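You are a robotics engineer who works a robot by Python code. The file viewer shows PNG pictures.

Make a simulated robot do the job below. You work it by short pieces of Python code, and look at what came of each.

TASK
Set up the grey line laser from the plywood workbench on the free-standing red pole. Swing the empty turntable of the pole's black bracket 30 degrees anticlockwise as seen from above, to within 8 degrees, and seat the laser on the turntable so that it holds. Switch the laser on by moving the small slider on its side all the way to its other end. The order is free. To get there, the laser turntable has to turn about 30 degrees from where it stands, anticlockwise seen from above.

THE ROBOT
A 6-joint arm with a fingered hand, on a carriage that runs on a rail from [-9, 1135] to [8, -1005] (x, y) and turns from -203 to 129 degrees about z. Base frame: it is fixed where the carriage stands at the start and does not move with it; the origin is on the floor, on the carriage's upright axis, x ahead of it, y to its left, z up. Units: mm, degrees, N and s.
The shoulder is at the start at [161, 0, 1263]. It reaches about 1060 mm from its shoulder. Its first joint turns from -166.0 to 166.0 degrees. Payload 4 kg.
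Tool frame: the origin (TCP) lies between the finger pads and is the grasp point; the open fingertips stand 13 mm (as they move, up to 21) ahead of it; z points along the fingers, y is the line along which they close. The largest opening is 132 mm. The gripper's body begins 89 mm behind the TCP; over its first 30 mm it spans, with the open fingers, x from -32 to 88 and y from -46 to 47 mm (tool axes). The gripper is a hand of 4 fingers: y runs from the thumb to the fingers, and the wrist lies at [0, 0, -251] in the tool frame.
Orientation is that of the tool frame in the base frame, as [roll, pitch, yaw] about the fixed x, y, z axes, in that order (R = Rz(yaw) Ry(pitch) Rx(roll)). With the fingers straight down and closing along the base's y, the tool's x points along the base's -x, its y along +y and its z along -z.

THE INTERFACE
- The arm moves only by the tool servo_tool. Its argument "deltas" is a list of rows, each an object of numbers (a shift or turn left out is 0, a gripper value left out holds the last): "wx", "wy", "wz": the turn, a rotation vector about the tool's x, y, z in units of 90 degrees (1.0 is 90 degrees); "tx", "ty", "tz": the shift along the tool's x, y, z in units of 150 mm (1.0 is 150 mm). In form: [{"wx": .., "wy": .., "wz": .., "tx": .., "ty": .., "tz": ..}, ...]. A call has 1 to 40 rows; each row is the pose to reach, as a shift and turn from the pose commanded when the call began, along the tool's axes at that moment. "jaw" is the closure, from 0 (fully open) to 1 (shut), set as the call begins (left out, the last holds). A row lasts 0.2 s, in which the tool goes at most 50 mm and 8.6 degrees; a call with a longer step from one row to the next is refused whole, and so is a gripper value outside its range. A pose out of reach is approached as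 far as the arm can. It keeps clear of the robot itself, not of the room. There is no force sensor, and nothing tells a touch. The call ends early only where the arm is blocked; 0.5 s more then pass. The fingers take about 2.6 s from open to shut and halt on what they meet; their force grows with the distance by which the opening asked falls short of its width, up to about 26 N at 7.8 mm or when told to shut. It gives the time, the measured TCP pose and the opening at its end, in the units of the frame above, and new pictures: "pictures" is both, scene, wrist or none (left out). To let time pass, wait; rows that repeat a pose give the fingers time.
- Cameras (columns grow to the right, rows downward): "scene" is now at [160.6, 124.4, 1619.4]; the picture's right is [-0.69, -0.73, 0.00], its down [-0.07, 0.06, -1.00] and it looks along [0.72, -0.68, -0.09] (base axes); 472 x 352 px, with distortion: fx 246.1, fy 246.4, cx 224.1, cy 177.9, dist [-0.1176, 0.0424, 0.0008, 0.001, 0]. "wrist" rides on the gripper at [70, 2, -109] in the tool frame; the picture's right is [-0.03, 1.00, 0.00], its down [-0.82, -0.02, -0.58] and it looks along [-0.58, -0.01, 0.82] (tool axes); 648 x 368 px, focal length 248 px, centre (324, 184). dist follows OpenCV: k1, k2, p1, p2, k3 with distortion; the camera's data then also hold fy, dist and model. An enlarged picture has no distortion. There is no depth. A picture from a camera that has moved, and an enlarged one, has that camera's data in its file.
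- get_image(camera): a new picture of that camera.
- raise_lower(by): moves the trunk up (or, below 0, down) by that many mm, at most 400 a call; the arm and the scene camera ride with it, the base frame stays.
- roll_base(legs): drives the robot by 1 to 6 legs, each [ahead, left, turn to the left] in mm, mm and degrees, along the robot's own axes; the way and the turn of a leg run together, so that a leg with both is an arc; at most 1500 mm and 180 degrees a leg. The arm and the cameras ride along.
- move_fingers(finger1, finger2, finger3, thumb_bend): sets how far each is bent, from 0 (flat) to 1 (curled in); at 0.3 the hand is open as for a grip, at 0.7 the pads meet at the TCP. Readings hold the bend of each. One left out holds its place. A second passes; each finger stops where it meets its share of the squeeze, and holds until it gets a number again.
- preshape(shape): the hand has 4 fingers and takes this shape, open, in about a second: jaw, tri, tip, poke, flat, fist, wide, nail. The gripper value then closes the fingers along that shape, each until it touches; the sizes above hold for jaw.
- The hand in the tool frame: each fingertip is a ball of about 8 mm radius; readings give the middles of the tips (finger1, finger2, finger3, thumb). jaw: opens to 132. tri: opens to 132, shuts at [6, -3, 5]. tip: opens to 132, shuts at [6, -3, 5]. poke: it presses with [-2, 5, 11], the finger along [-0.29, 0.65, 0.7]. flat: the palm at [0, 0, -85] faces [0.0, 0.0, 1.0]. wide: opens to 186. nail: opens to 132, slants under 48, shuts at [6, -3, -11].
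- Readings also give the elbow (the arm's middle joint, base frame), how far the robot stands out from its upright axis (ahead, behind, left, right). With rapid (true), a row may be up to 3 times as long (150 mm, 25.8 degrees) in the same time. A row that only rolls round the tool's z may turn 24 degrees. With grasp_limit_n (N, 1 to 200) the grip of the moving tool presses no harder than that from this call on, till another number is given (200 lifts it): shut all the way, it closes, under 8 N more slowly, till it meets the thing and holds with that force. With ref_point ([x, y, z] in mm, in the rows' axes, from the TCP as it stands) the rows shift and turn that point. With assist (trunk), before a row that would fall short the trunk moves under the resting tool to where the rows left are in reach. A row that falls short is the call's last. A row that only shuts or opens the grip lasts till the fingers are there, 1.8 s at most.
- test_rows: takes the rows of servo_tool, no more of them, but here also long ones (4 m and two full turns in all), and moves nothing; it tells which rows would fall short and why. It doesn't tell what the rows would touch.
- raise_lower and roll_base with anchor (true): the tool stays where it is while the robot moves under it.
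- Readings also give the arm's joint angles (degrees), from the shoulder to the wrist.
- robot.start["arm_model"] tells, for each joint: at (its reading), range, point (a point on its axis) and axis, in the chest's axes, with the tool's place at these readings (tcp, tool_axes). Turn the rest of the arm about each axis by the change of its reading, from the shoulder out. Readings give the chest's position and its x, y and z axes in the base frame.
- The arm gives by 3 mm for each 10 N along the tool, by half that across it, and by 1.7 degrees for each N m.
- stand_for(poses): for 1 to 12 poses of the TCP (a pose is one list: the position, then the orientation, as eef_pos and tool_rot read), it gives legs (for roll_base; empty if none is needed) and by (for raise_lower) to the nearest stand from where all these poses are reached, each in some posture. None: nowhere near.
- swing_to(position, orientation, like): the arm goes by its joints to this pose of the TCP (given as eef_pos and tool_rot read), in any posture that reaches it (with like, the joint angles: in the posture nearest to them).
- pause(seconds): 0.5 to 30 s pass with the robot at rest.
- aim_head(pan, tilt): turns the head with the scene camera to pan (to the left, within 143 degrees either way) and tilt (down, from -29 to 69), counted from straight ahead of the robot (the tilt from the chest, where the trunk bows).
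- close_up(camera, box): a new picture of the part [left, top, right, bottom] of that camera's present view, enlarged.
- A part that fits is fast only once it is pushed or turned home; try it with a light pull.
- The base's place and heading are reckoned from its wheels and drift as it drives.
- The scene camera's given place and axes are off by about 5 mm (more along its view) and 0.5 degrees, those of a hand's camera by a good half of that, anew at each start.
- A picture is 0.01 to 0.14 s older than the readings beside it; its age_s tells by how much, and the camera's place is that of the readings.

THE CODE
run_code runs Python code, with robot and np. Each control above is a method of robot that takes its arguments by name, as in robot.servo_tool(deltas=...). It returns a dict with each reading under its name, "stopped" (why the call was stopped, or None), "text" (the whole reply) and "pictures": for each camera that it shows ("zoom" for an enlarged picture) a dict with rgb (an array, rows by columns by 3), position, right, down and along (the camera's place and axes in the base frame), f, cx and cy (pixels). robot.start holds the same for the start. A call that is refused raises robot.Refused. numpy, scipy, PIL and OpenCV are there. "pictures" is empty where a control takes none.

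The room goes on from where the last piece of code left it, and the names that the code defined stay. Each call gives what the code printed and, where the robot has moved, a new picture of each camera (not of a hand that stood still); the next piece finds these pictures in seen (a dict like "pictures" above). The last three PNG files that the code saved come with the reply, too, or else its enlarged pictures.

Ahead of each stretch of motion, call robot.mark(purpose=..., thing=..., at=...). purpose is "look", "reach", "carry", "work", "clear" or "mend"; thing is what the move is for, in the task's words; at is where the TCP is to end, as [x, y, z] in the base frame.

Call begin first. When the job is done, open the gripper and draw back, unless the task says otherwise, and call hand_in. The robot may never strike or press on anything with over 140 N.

Request:
begin()

```text
The code runs in /workdir/runs/start0.
clock: 0.0
eef_pos: [351.8, -291.1, 1625.1]
tool_rot: [180.0, 0.0, 180.0]
opening: 131.8
shape: jaw
bend: [0.3, 0.3, 0.3, 0.3]
fingertips: [[18.0, 74.4, 5.5], [-18.1, 73.4, 5.1], [-17.9, -74.3, 5.3], [17.9, -73.3, 5.1]]
joint angles: [56.7, -2.6, 0.0, 68.7, 0.0, 113.9, -146.7]
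elbow: [172.6, -16.3, 1686.4]
trunk travel left (down, up): [-577.0, 51.0]
robot x, y, heading: [2.4, 0.8, 0.1]
stands out: [410.0, 300.0, 1366.0, 1236.0]
chest position: [161.1, -0.8, 1263.4]
chest axes: [[1.0, 0.0, 0.0], [0.0, 1.0, 0.0], [0.0, 0.0, 1.0]]
head pan, tilt: [-43.4, 5.2]
at 0 s; pictures: scene, wrist
```

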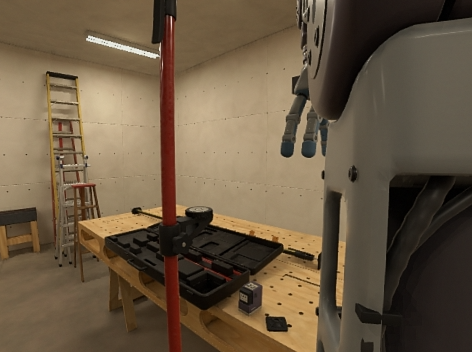

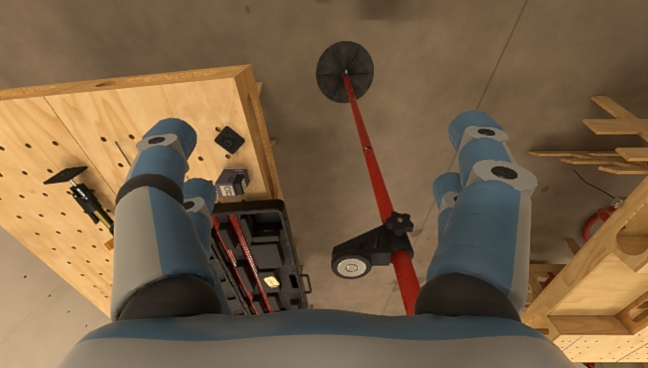

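```python
import json
s=robot.start
for k,v in s.items():
    if k=='pictures':
        for c,p in v.items():
            print(c,{kk:(vv if kk!='rgb' else vv.shape) for kk,vv in p.items()})
    else: print(k,v)
```

```text
stopped None
text clock: 0.0
eef_pos: [351.8, -291.1, 1625.1]
tool_rot: [180.0, 0.0, 180.0]
opening: 131.8
shape: jaw
bend: [0.3, 0.3, 0.3, 0.3]
fingertips: [[18.0, 74.4, 5.5], [-18.1, 73.4, 5.1], [-17.9, -74.3, 5.3], [17.9, -73.3, 5.1]]
joint angles: [56.7, -2.6, 0.0, 68.7, 0.0, 113.9, -146.7]
elbow: [172.6, -16.3, 1686.4]
trunk travel left (down, up): [-577.0, 51.0]
robot x, y, heading: [2.4, 0.8, 0.1]
stands out: [410.0, 300.0, 1366.0, 1236.0]
chest position: [161.1, -0.8, 1263.4]
chest axes: [[1.0, 0.0, 0.0], [0.0, 1.0, 0.0], [0.0, 0.0, 1.0]]
head pan, tilt: [-43.4, 5.2]
clock 0.0
eef_pos [351.8, -291.1, 1625.1]
tool_rot [180.0, 0.0, 180.0]
opening 131.8
shape jaw
bend [0.3, 0.3, 0.3, 0.3]
fingertips [[18.0, 74.4, 5.5], [-18.1, 73.4, 5.1], [-17.9, -74.3, 5.3], [17.9, -73.3, 5.1]]
joint angles [56.7, -2.6, 0.0, 68.7, 0.0, 113.9, -146.7]
elbow [172.6, -16.3, 1686.4]
trunk travel left (down, up) [-577.0, 51.0]
robot x, y, heading [2.4, 0.8, 0.1]
stands out [410.0, 300.0, 1366.0, 1236.0]
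chest position [161.1, -0.8, 1263.4]
chest axes [[1.0, 0.0, 0.0], [0.0, 1.0, 0.0], [0.0, 0.0, 1.0]]
head pan, tilt [-43.4, 5.2]
scene {'position': array([ 160.6,  124.4, 1619.4]), 'right': array([-0.6876, -0.7261,  0.    ]), 'down': array([-0.0653,  0.0619, -0.9959]), 'along': array([ 0.7231, -0.6848, -0.09  ]), 'f': 246.1, 'cx': 224.1, 'cy': 177.9, 'fy': 246.4, 'dist': array([-0.1176,  0.0424,  0.0008,  0.001 ,  0.    ]), 'model': 'radial', 'age_s': 0.046, 'rgb': (352, 472, 3)}
wrist {'position': array([ 282.6, -290.3, 1734.9]), 'right': array([2.650e-02, 9.997e-01, 3.000e-04]), 'down': array([ 0.8162, -0.0218,  0.5774]), 'along': array([ 0.5772, -0.0151, -0.8165]), 'f': 247.9, 'cx': 324.0, 'cy': 184.0, 'age_s': 0.016, 'rgb': (368, 648, 3)}
arm_model {'at': [56.73, -2.58, 0.0, 68.7, 0.0, 113.88, -146.73], 'range': [[-164.0, 164.0], [-84.0, 118.0], [0.0, 0.0], [2.0, 147.0], [-164.0, 164.0], [-115.0, 115.0], [-172.0, 172.0]], 'point': [[0.0, 0.0, -162.5], [0.0, 0.0, 0.0], [-3.1, 4.8, 127.1], [11.5, -17.5, 425.4], [62.9, -95.9, 510.7], [191.2, -291.4, 614.2], [191.2, -291.4, 544.2]], 'axis': [[0.0, 0.0, -1.0], [0.8361, 0.5486, 0.0], [0.0, 0.0, 0.0], [0.8361, 0.5486, 0.0], [0.5016, -0.7645, 0.4049], [0.8361, 0.5486, 0.0], [0.0, 0.0, -1.0]], 'slides': [False, False, False, False, False, False, False], 'tcp': [191.2, -291.4, 362.9], 'tool_axes': [[-1.0, 0.0, 0.0], [0.0, 1.0, 0.0], [0.0, 0.0, -1.0]]}
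at 0 s; pictures: none, as the robot has not moved
```

```python
z1=robot.close_up(camera='scene',box=[150,190,240,270])
z2=robot.close_up(camera='scene',box=[220,270,300,340])
z3=robot.close_up(camera='wrist',box=[320,200,430,290])
print(z1['text'])
print({kk:(vv if kk!='rgb' else vv.shape) for kk,vv in z1['pictures']['zoom'].items()})
```

```text
4.27 times; it has an f, cx and cy of its own
{'position': array([ 160.6,  124.4, 1619.4]), 'right': array([-0.6876, -0.7261,  0.    ]), 'down': array([-0.0653,  0.0619, -0.9959]), 'along': array([ 0.7231, -0.6848, -0.09  ]), 'f': 1049.9, 'cx': 363.9, 'cy': -51.8, 'age_s': 0.046, 'rgb': (351, 472, 3)}
at 0 s; pictures: 002_zoom.png, 003_zoom.png, 004_zoom.png
```

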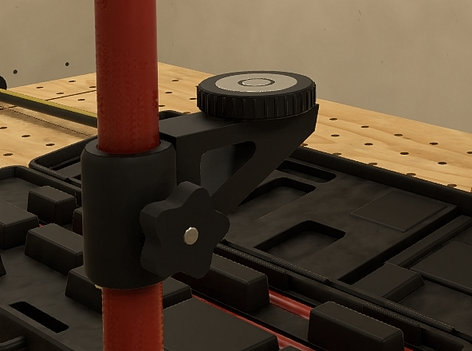

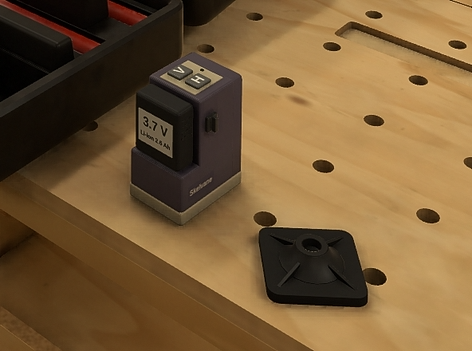

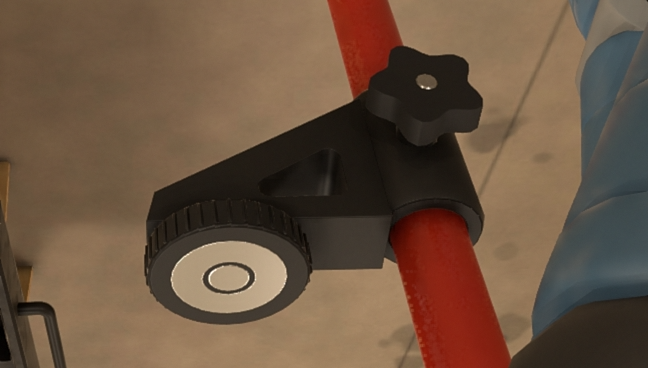

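```python
from PIL import Image
import cv2
def save(p,name,scale=1):
    im=Image.fromarray(p['rgb'].astype(np.uint8))
    if scale!=1: im=im.resize((int(im.width*scale),int(im.height*scale)),Image.LANCZOS)
    im.save(name)
def zoom(cam,box,name=None,scale=2):
    p=robot.close_up(camera=cam,box=box)['pictures']['zoom']
    if name: save(p,name,scale)
    return p
A1=zoom('scene',[225,275,281,317],'a1.png')
A2=zoom('wrist',[190,150,290,206],'a2.png')
A3=zoom('scene',[170,195,226,237],'a3.png')
for p in (A1,A2,A3): print(p['f'],p['cx'],p['cy'],p['rgb'].shape)
```

```text
1885.1 6.4 -755.9 (351, 472, 3)
1606.4 868.3 222.9 (368, 648, 3)
2023.0 453.2 -140.4 (351, 472, 3)
at 0 s; pictures: a1.png, a2.png, a3.png
```

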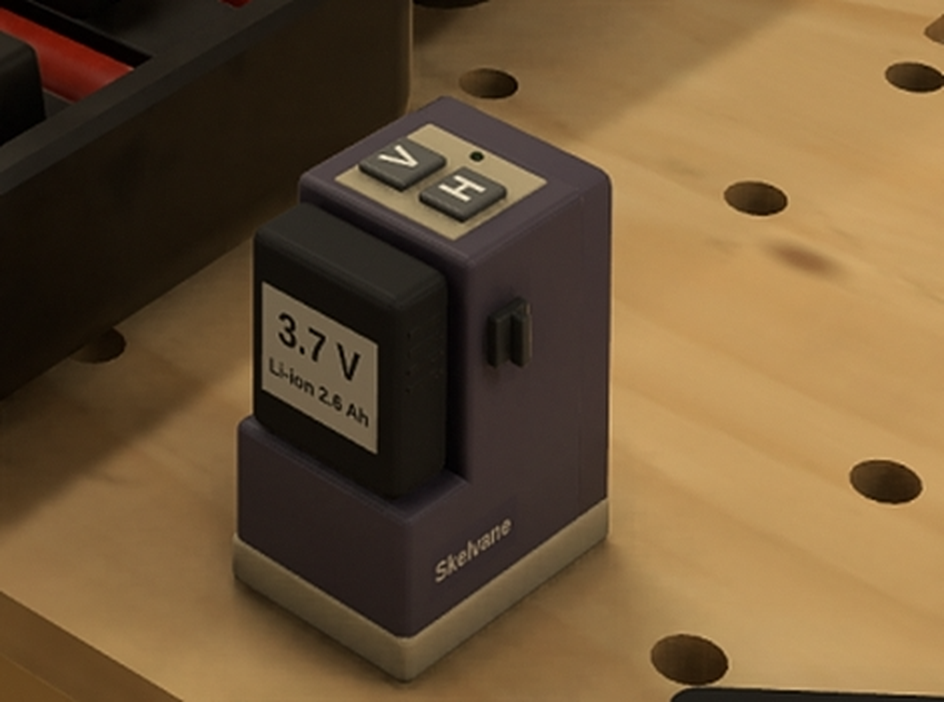

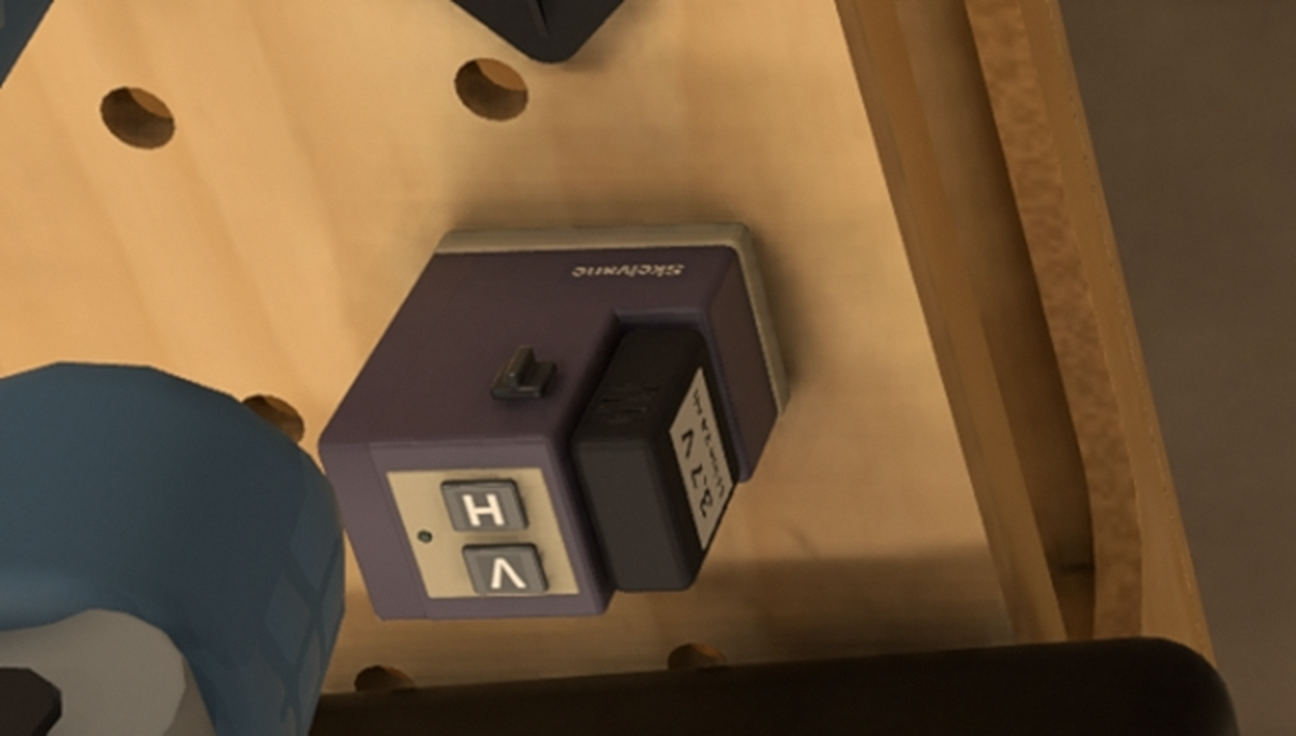

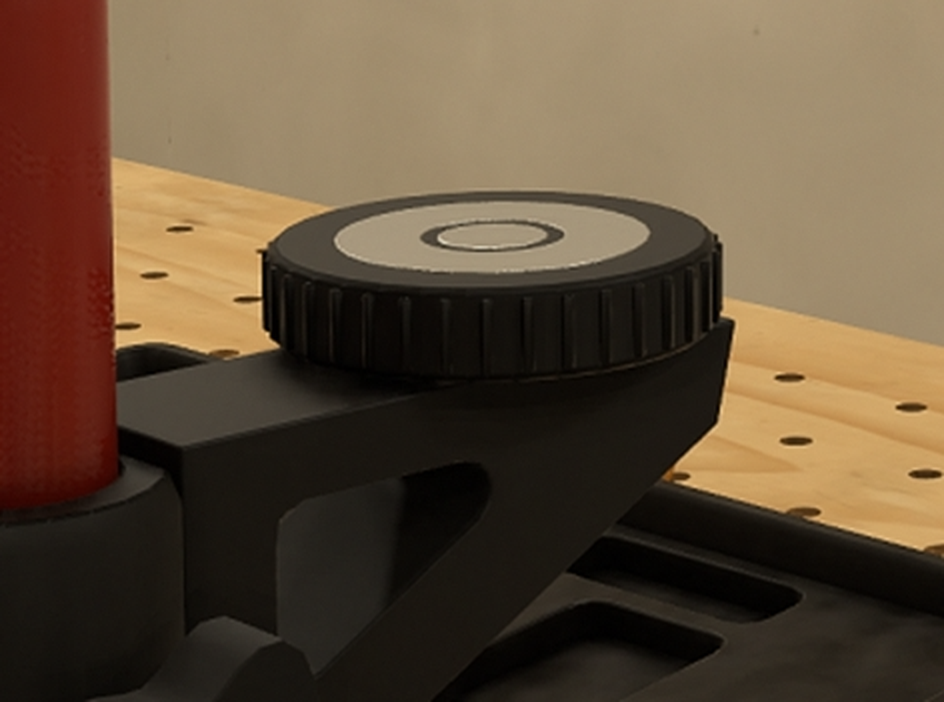

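```python
def ray(p,u,v,scale=1):
    u=(u+0.5)/scale-0.5 if scale!=1 else u
    v=(v+0.5)/scale-0.5 if scale!=1 else v
    fy=p.get('fy',p['f'])
    if 'dist' in p:
        K=np.array([[p['f'],0,p['cx']],[0,fy,p['cy']],[0,0,1]])
        x,y=cv2.undistortPoints(np.array([[[u,v]]],float),K,np.array(p['dist']))[0,0]
    else:
        x=(u-p['cx'])/p['f']; y=(v-p['cy'])/fy
    d=np.array(p['along'])+x*np.array(p['right'])+y*np.array(p['down'])
    return np.array(p['position'],float),d/np.linalg.norm(d)
def tri(*rays):
    A=np.zeros((3,3));b=np.zeros(3)
    for o,d in rays:
        M=np.eye(3)-np.outer(d,d);A+=M;b+=M@o
    X=np.linalg.solve(A,b)
    return X,[float(np.linalg.norm(np.cross(X-o,d))) for o,d in rays]
def onz(r,z):
    o,d=r; return o+d*(z-o[2])/d[2]
def proj(p,X,scale=1):
    X=np.asarray(X,float)-np.array(p['position'])
    x=X@p['right']/(X@p['along']);y=X@p['down']/(X@p['along'])
    if 'dist' in p:
        k1,k2,p1,p2,k3=p['dist'];r2=x*x+y*y;g=1+k1*r2+k2*r2*r2+k3*r2**3
        x,y=x*g+2*p1*x*y+p2*(r2+2*x*x),y*g+p1*(r2+2*y*y)+2*p2*x*y
    u=p['cx']+p['f']*x;v=p['cy']+p.get('fy',p['f'])*y
    return np.array([(u+0.5)*scale-0.5,(v+0.5)*scale-0.5])
np.set_printoptions(precision=1,suppress=True)
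pts={'led':((476,156),(425,537)),'H':((463,187),(484,508)),'V':((398,158),(505,572)),
 'panel back near':((453,239),(541,467)),'panel front near':((547,181),(387,472)),'panel front far':((430,123),(427,598)),'panel back far':((335,179),(580,594)),
 'base top back near':((408,639),(737,247)),'base top front near':((607,500),(436,254)),'base bot back near':((405,682),(746,226)),
 'hole1':((689,659),(491,90)),'hole2':((885,482),(137,118)),'slider top':((522,318),(515,378))}
for k,(a,b) in pts.items():
    X,e=tri(ray(A1,*a,2),ray(A2,*b,2));print(k,X,np.round(e,1))
Z3=z3['pictures']['zoom']
print('tt',tri(ray(A3,492,236,2),ray(Z3,228,277)))
print('knob',tri(ray(z1['pictures']['zoom'],190,236),ray(Z3,426,82)))
A4=zoom('wrist',[325,240,381,288],'a4.png',2)
A5=zoom('wrist',[300,20,440,140],'a5.png',1.5)
```

```text
led [ 774.9 -637.5 1077.2] [7. 7.]
H [ 763.6 -618.4 1080.5] [7. 7.]
V [ 786.  -618.8 1078.9] [7.5 7.5]
panel back near [ 754.1 -602.8 1076.4] [6.9 6.9]
panel front near [ 754.1 -641.7 1077.2] [6.9 6.9]
panel front far [ 795.4 -642.7 1076.3] [7.1 7.1]
panel back far [ 795.2 -602.8 1075.8] [6.8 6.8]
base top back near [ 744.9 -574.6  985.3] [6.1 6.1]
base top front near [ 745.5 -657.9  984.8] [6.4 6.4]
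base bot back near [ 746.2 -575.5  972.4] [6.3 6.3]
hole1 [ 701.4 -635.3  972.9] [6.4 6.4]
hole2 [ 706.1 -731.8  975.7] [6.6 6.6]
slider top [ 738.1 -611.1 1058.8] [6.5 6.5]
tt (array([ 643.2, -250.9, 1480.2]), [6.344121157035678, 6.344121157035684])
knob (array([ 587.1, -164.9, 1425.2]), [5.375337507488589, 5.375337507488727])
at 0 s; pictures: a4.png, a5.png
```

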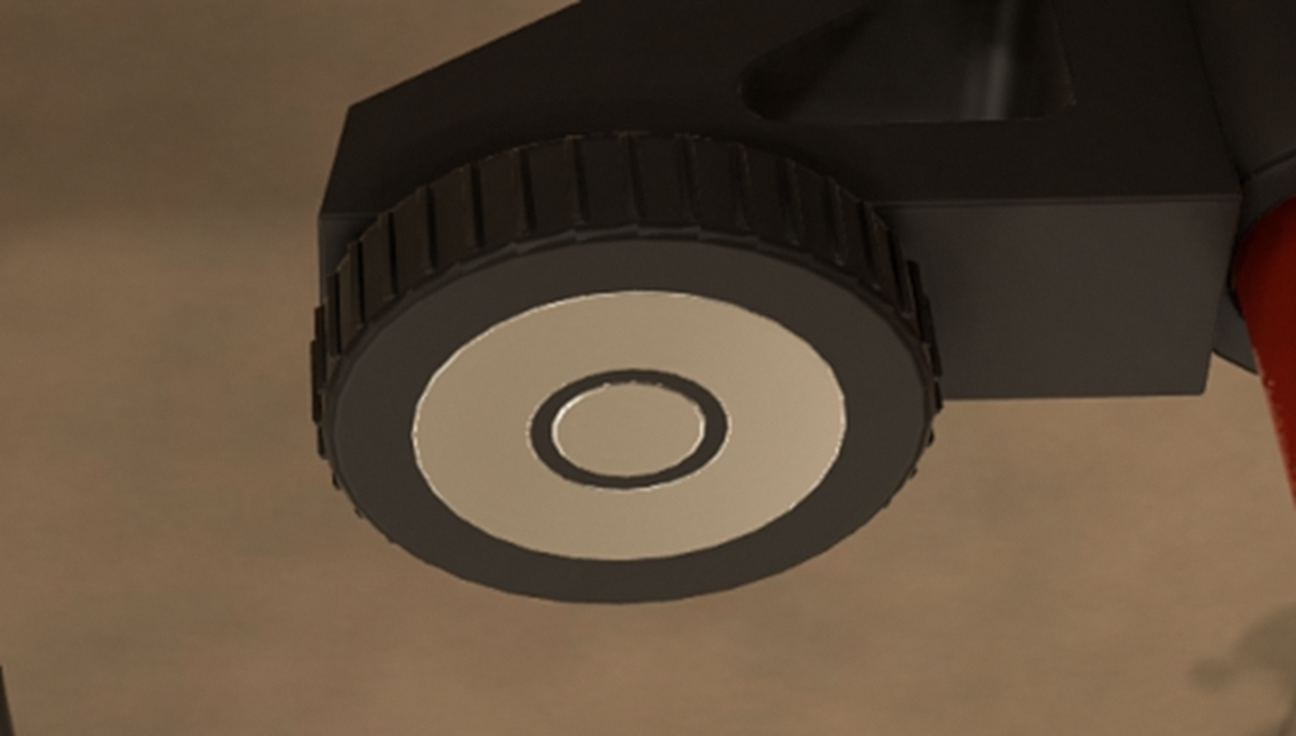

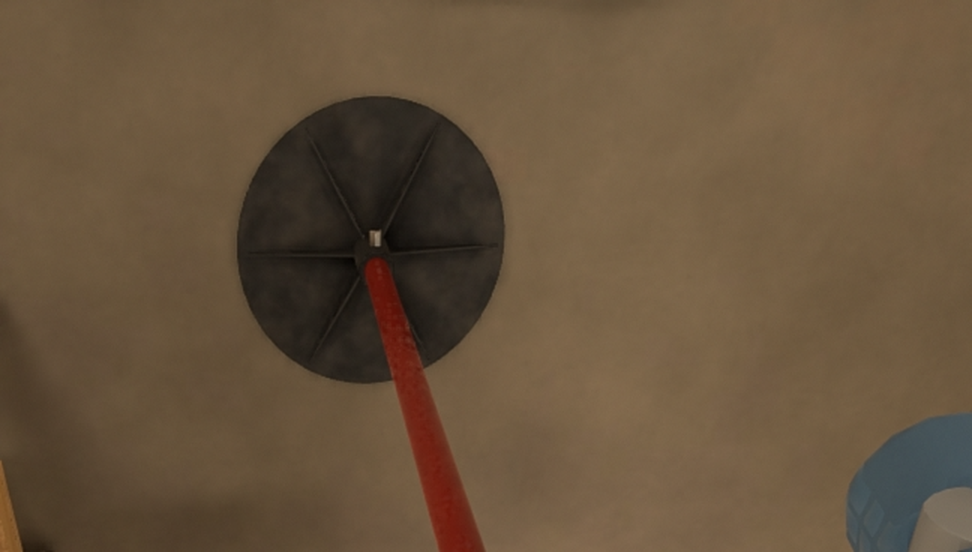

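```python
W0=robot.start['pictures']['wrist'];S0=robot.start['pictures']['scene']
for n,uv in {'corner':(248,65),'edge left':(2,99),'edge down':(272,198),'black plate':(229,139),'case corner':(283,201)}.items():
    print(n,onz(ray(W0,*uv),972))
print('pole foot',onz(ray(A5,374,255,1.5),30))
for uv in [(328,430),(930,415),(628,603),(630,236),(413,430),(846,420),(628,428),(1238,194),(1205,393),(320,214)]:
    print(uv,onz(ray(A4,*uv,2),1480),onz(ray(A4,*uv,2),1464))
for uv in [(267,245),(717,240),(492,236),(492,287),(492,191)]:
    print(uv,onz(ray(A3,*uv,2),1480))
print(robot.stand_for(poses=[[643,-251,1480,180,0,-90],[775,-617,1040,180,0,180],[643,-251,1600,180,0,-90]]))
A6=zoom('wrist',[218,170,242,186],'a6.png',1.5)
A7=zoom('scene',[248,289,264,301],'a7.png',2)
save(W0,'w0.png',2)
```

```text
corner [ 406.2 -507.3  972. ]
edge left [  480.2 -1272.2   972. ]
edge down [ 883.7 -510.3  972. ]
black plate [ 629.4 -616.7  972. ]
case corner [ 900.  -468.9  972. ]
pole foot [ 636.4 -160.2   30. ]
(328, 430) [ 633.5 -286.1 1480. ] [ 655.5 -285.9 1464. ]
(930, 415) [ 632.6 -221.3 1480. ] [ 654.6 -217.  1464. ]
(628, 603) [ 665.8 -252.5 1480. ] [ 689.9 -250.2 1464. ]
(630, 236) [ 602.1 -254.8 1480. ] [ 622.2 -252.5 1464. ]
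(413, 430) [ 633.7 -277.  1480. ] [ 655.8 -276.1 1464. ]
(846, 420) [ 633.3 -230.3 1480. ] [ 655.3 -226.6 1464. ]
(628, 428) [ 634.  -253.7 1480. ] [ 656.1 -251.5 1464. ]
(1238, 194) [ 597.2 -192.9 1480. ] [ 616.9 -186.8 1464. ]
(1205, 393) [ 629.6 -192.2 1480. ] [ 651.4 -186.1 1464. ]
(320, 214) [ 597.8 -286.7 1480. ] [ 617.6 -286.5 1464. ]
(267, 245) [ 684.  -232.8 1480. ]
(717, 240) [ 638.1 -286.5 1480. ]
(492, 236) [ 664.9 -262.5 1480. ]
(492, 287) [ 636.8 -240.8 1480. ]
(492, 191) [ 692.5 -283.7 1480. ]
{'stopped': None, 'text': 'legs: None\nby: None', 'legs': None, 'by': None, 'pictures': {}}
at 0 s; pictures: scene, wrist, a6.png, a7.png, w0.png
```

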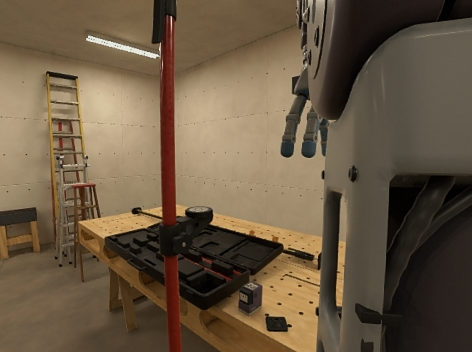

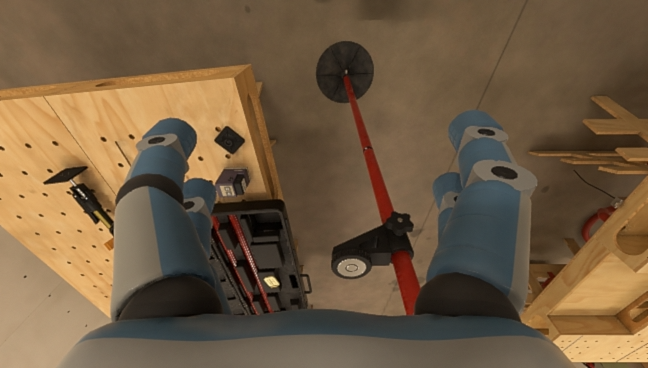

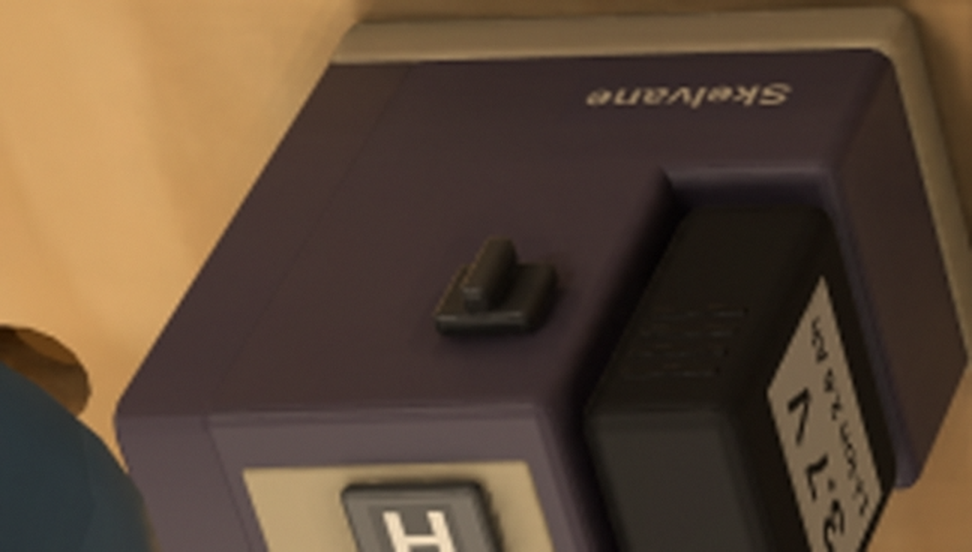

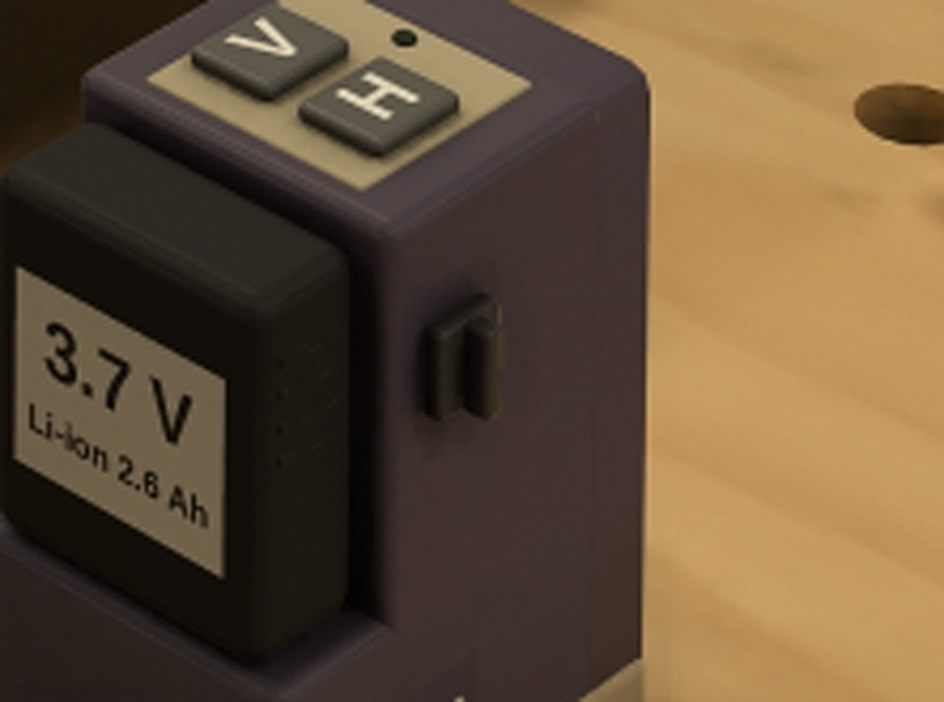

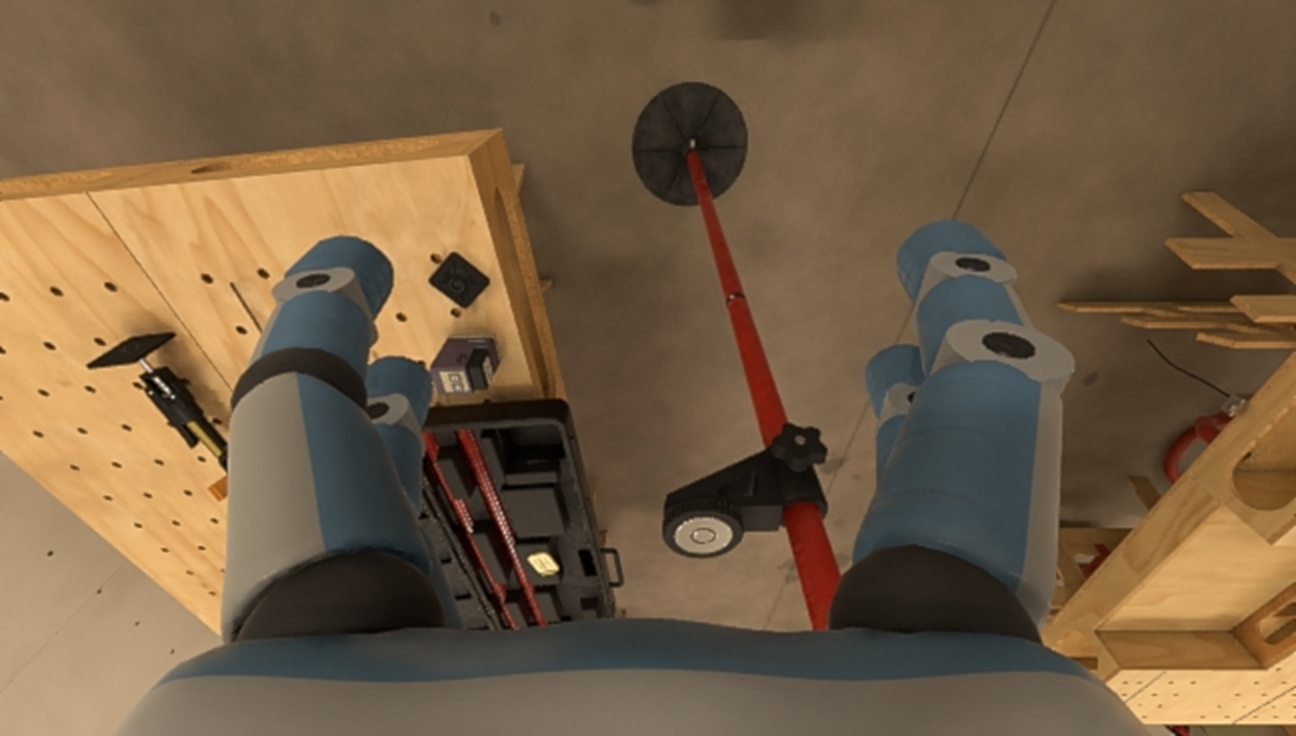

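```python
B1=zoom('scene',[230,40,380,170],'b1.png',2)
B2=zoom('scene',[120,0,220,75],'b2.png',1.5)
for poses in ([[643,-251,1480,180,0,-120]],[[643,-251,1480,180,0,-90]],[[643,-251,1580,180,0,-110]],[[775,-617,1050,180,0,180]],
   [[643,-251,1480,180,0,-125],[643,-251,1480,180,0,-95],[643,-251,1580,180,0,-110],[775,-617,1050,180,0,180]]):
    print(poses,robot.stand_for(poses=poses)['text'].replace('\n',' | '))
```

```text
[[643, -251, 1480, 180, 0, -120]] legs: [[1.2, -153.0, 0.0]] | by: 0.0
[[643, -251, 1480, 180, 0, -90]] legs: [[1.2, -153.0, 0.0]] | by: 0.0
[[643, -251, 1580, 180, 0, -110]] legs: [[1.2, -153.0, 0.0]] | by: 0.0
[[775, -617, 1050, 180, 0, 180]] legs: [[2.3, -292.3, 0.0]] | by: -100.0
[[643, -251, 1480, 180, 0, -125], [643, -251, 1480, 180, 0, -95], [643, -251, 1580, 180, 0, -110], [775, -617, 1050, 180, 0, 180]] legs: [[2.3, -292.3, 0.0]] | by: 0.0
at 0 s; pictures: scene, wrist, b1.png, b2.png
```

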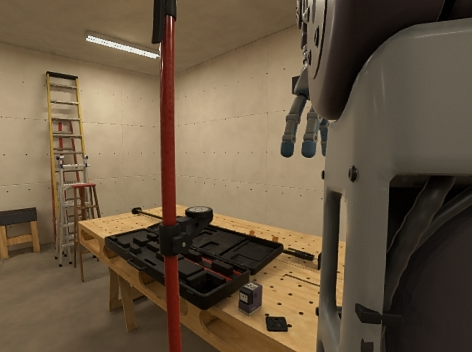

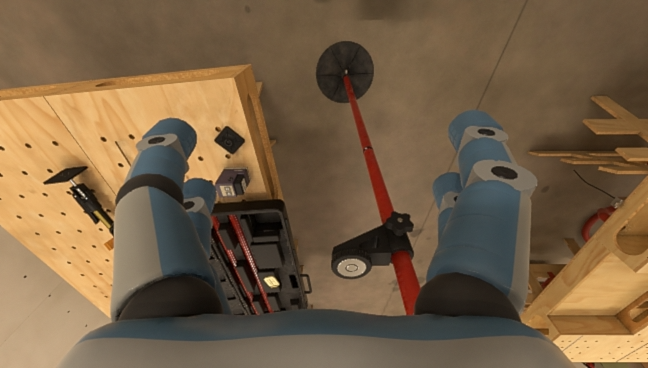

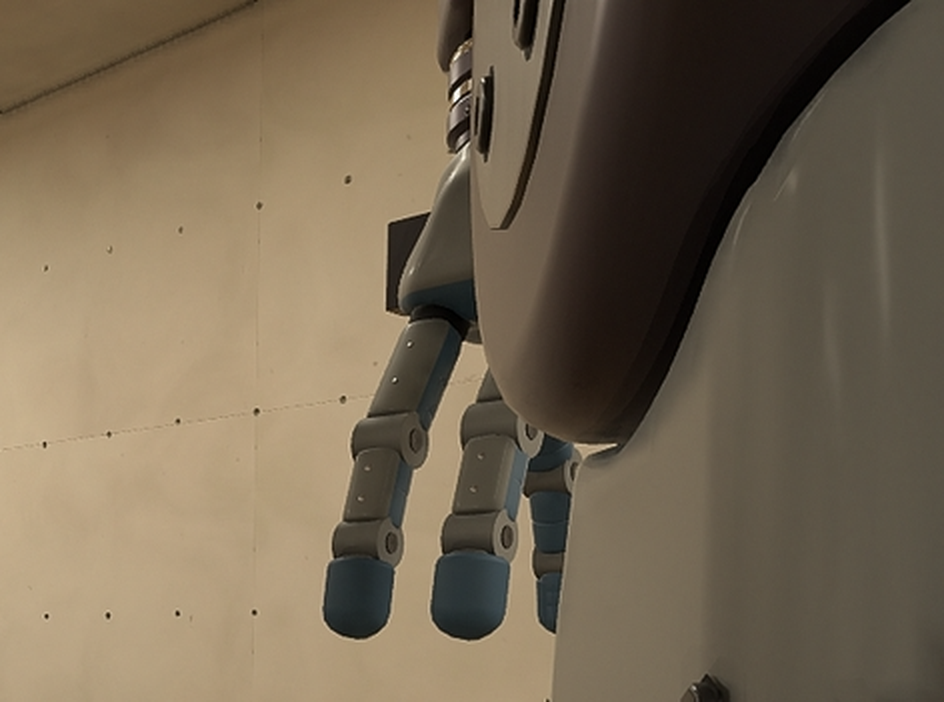

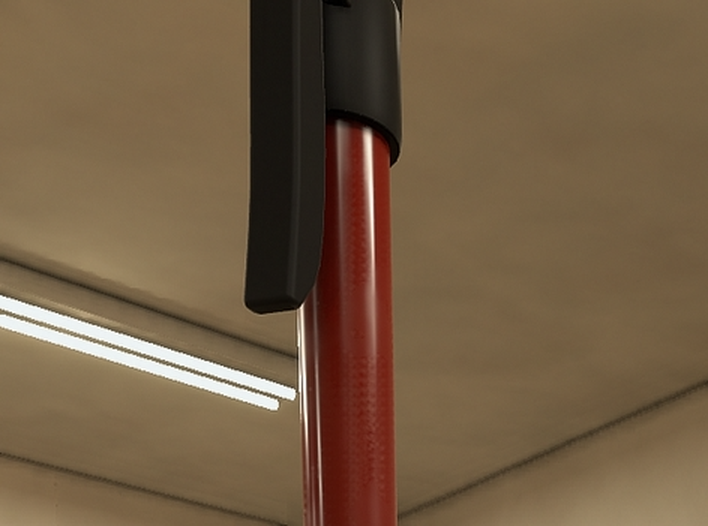

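```python
robot.mark(purpose='reach',thing="turntable of the pole's black bracket",at=[355,-691,1625])
r=robot.roll_base(legs=[[3.1,-400,0]])
print(r['text'])
r=robot.aim_head(pan=-3,tilt=18)
print(r['text'])
S1=r['pictures']['scene']
save(S1,'s1.png',2)
```

```text
clock: 2.7
eef_pos: [355.3, -688.4, 1626.2]
tool_rot: [180.0, 0.0, -179.9]
opening: 131.8
shape: jaw
bend: [0.3, 0.3, 0.3, 0.3]
fingertips: [[18.0, 74.4, 5.5], [-18.1, 73.4, 5.1], [-17.9, -74.3, 5.3], [17.9, -73.3, 5.1]]
joint angles: [56.7, -2.6, 0.0, 68.7, 0.0, 113.9, -146.7]
elbow: [173.8, -415.2, 1689.9]
trunk travel left (down, up): [-577.0, 51.0]
robot x, y, heading: [2.2, -399.1, -0.1]
stands out: [410.0, 300.0, 1763.0, 838.0]
chest position: [163.5, -396.2, 1263.9]
chest axes: [[1.0, 0.0009, 0.0001], [-0.0009, 1.0, -0.0001], [-0.0001, 0.0001, 1.0]]
head pan, tilt: [-43.4, 5.2]
clock: 4.2
eef_pos: [354.3, -688.6, 1626.2]
tool_rot: [180.0, 0.0, -179.9]
opening: 131.8
shape: jaw
bend: [0.3, 0.3, 0.3, 0.3]
fingertips: [[18.0, 74.4, 5.5], [-18.1, 73.4, 5.1], [-17.9, -74.3, 5.3], [17.9, -73.3, 5.1]]
joint angles: [56.7, -2.6, 0.0, 68.7, 0.0, 113.9, -146.7]
elbow: [173.8, -415.2, 1689.9]
trunk travel left (down, up): [-577.0, 51.0]
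robot x, y, heading: [2.7, -399.4, 0.2]
stands out: [410.0, 300.0, 1764.0, 838.0]
chest position: [164.3, -398.0, 1262.5]
chest axes: [[1.0, 0.0009, 0.0], [-0.0009, 1.0, 0.0], [0.0, 0.0, 1.0]]
head pan, tilt: [-3.0, 18.0]
at 4 s; pictures: scene, wrist, s1.png
```

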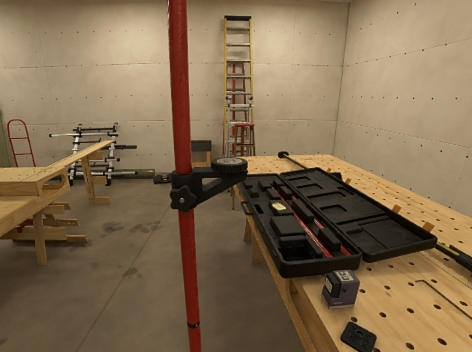

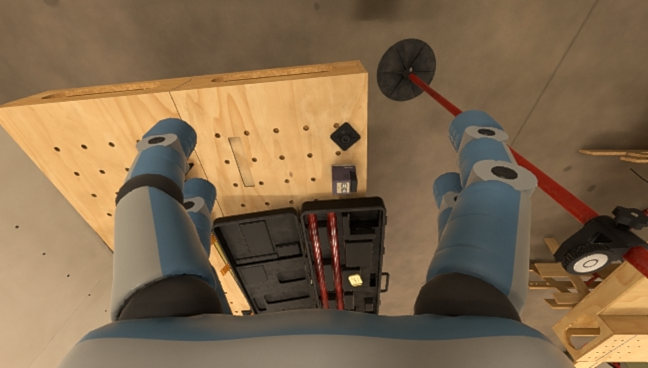

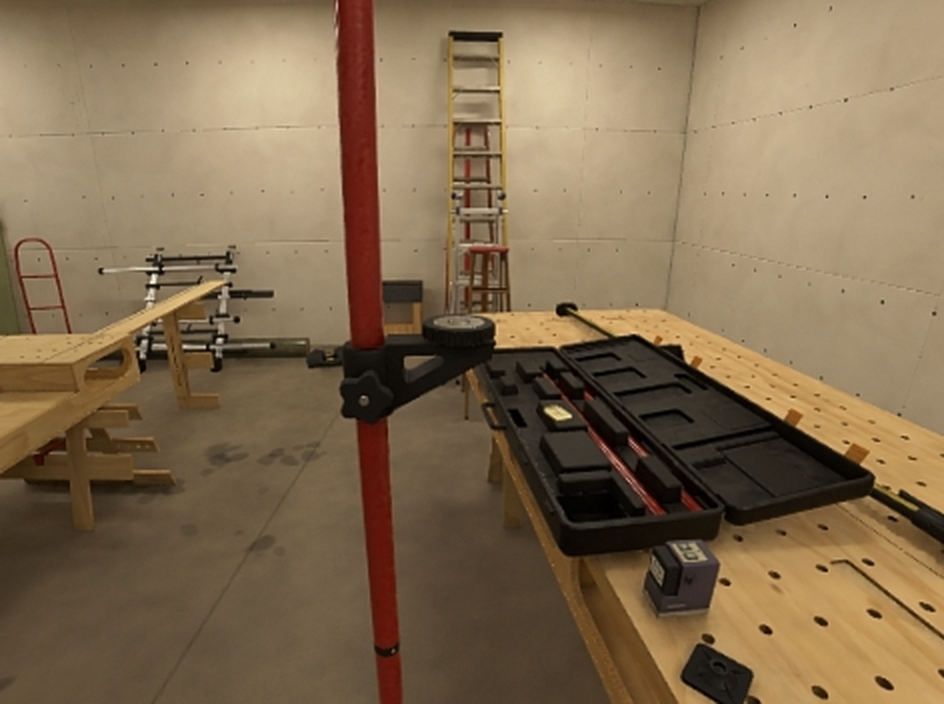

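```python
C1=zoom('scene',[202,146,258,188],'c1.png',2)
C2=zoom('wrist',[550,232,650,288],'c2.png',2) if False else zoom('wrist',[548,232,648,288],'c2.png',2)
C3=zoom('scene',[312,266,372,311],'c3.png',2)
W1=seen['wrist']
```

```text
at 4 s; pictures: c1.png, c2.png, c3.png
```

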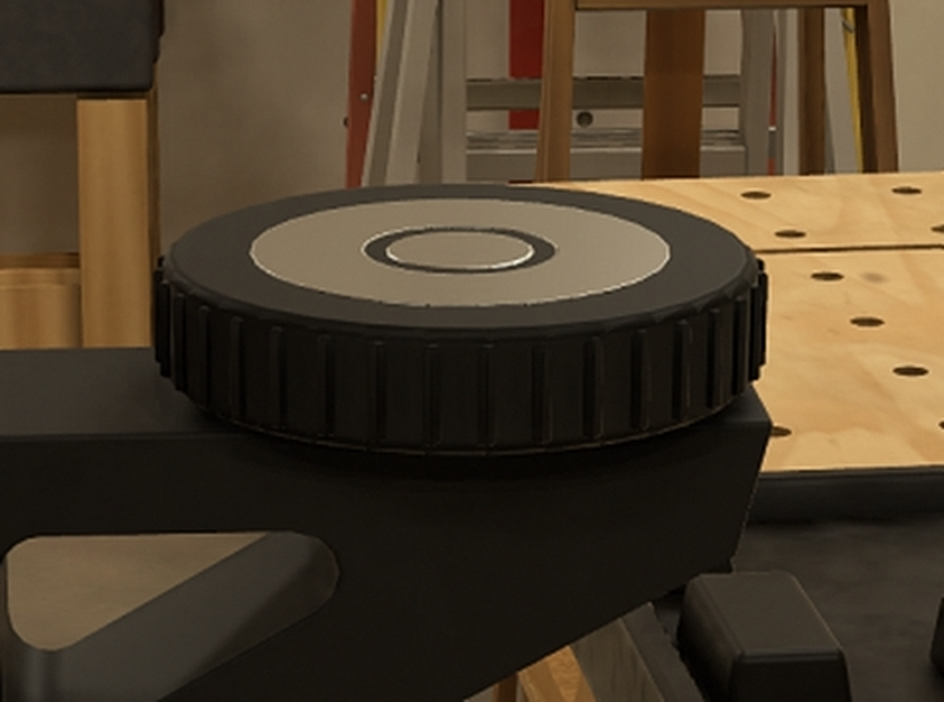

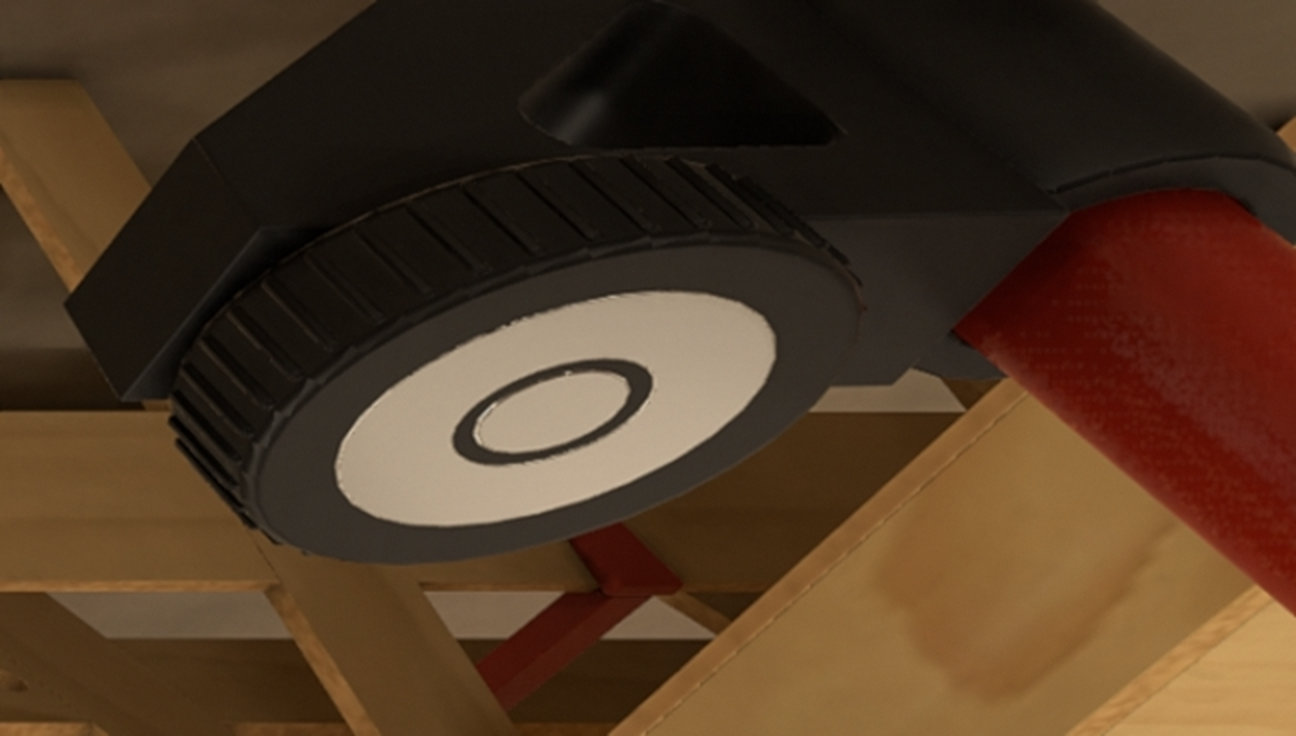

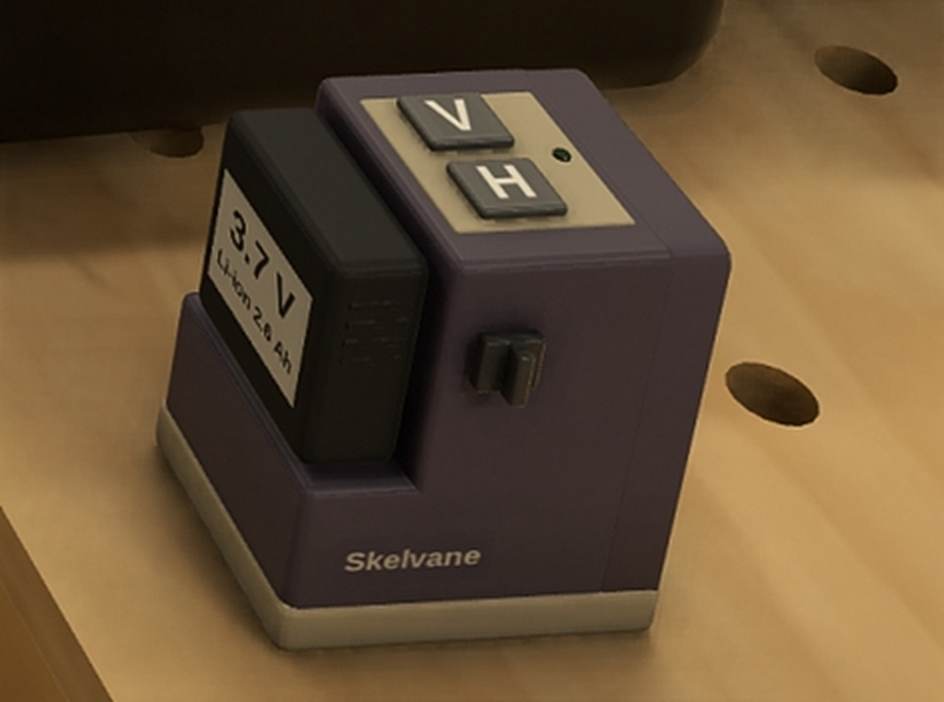

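```python
C4=zoom('wrist',[310,158,380,198],'c4.png',2)
C5=zoom('scene',[160,140,260,215],'c5.png',2)
```

```text
at 4 s; pictures: c4.png, c5.png
```

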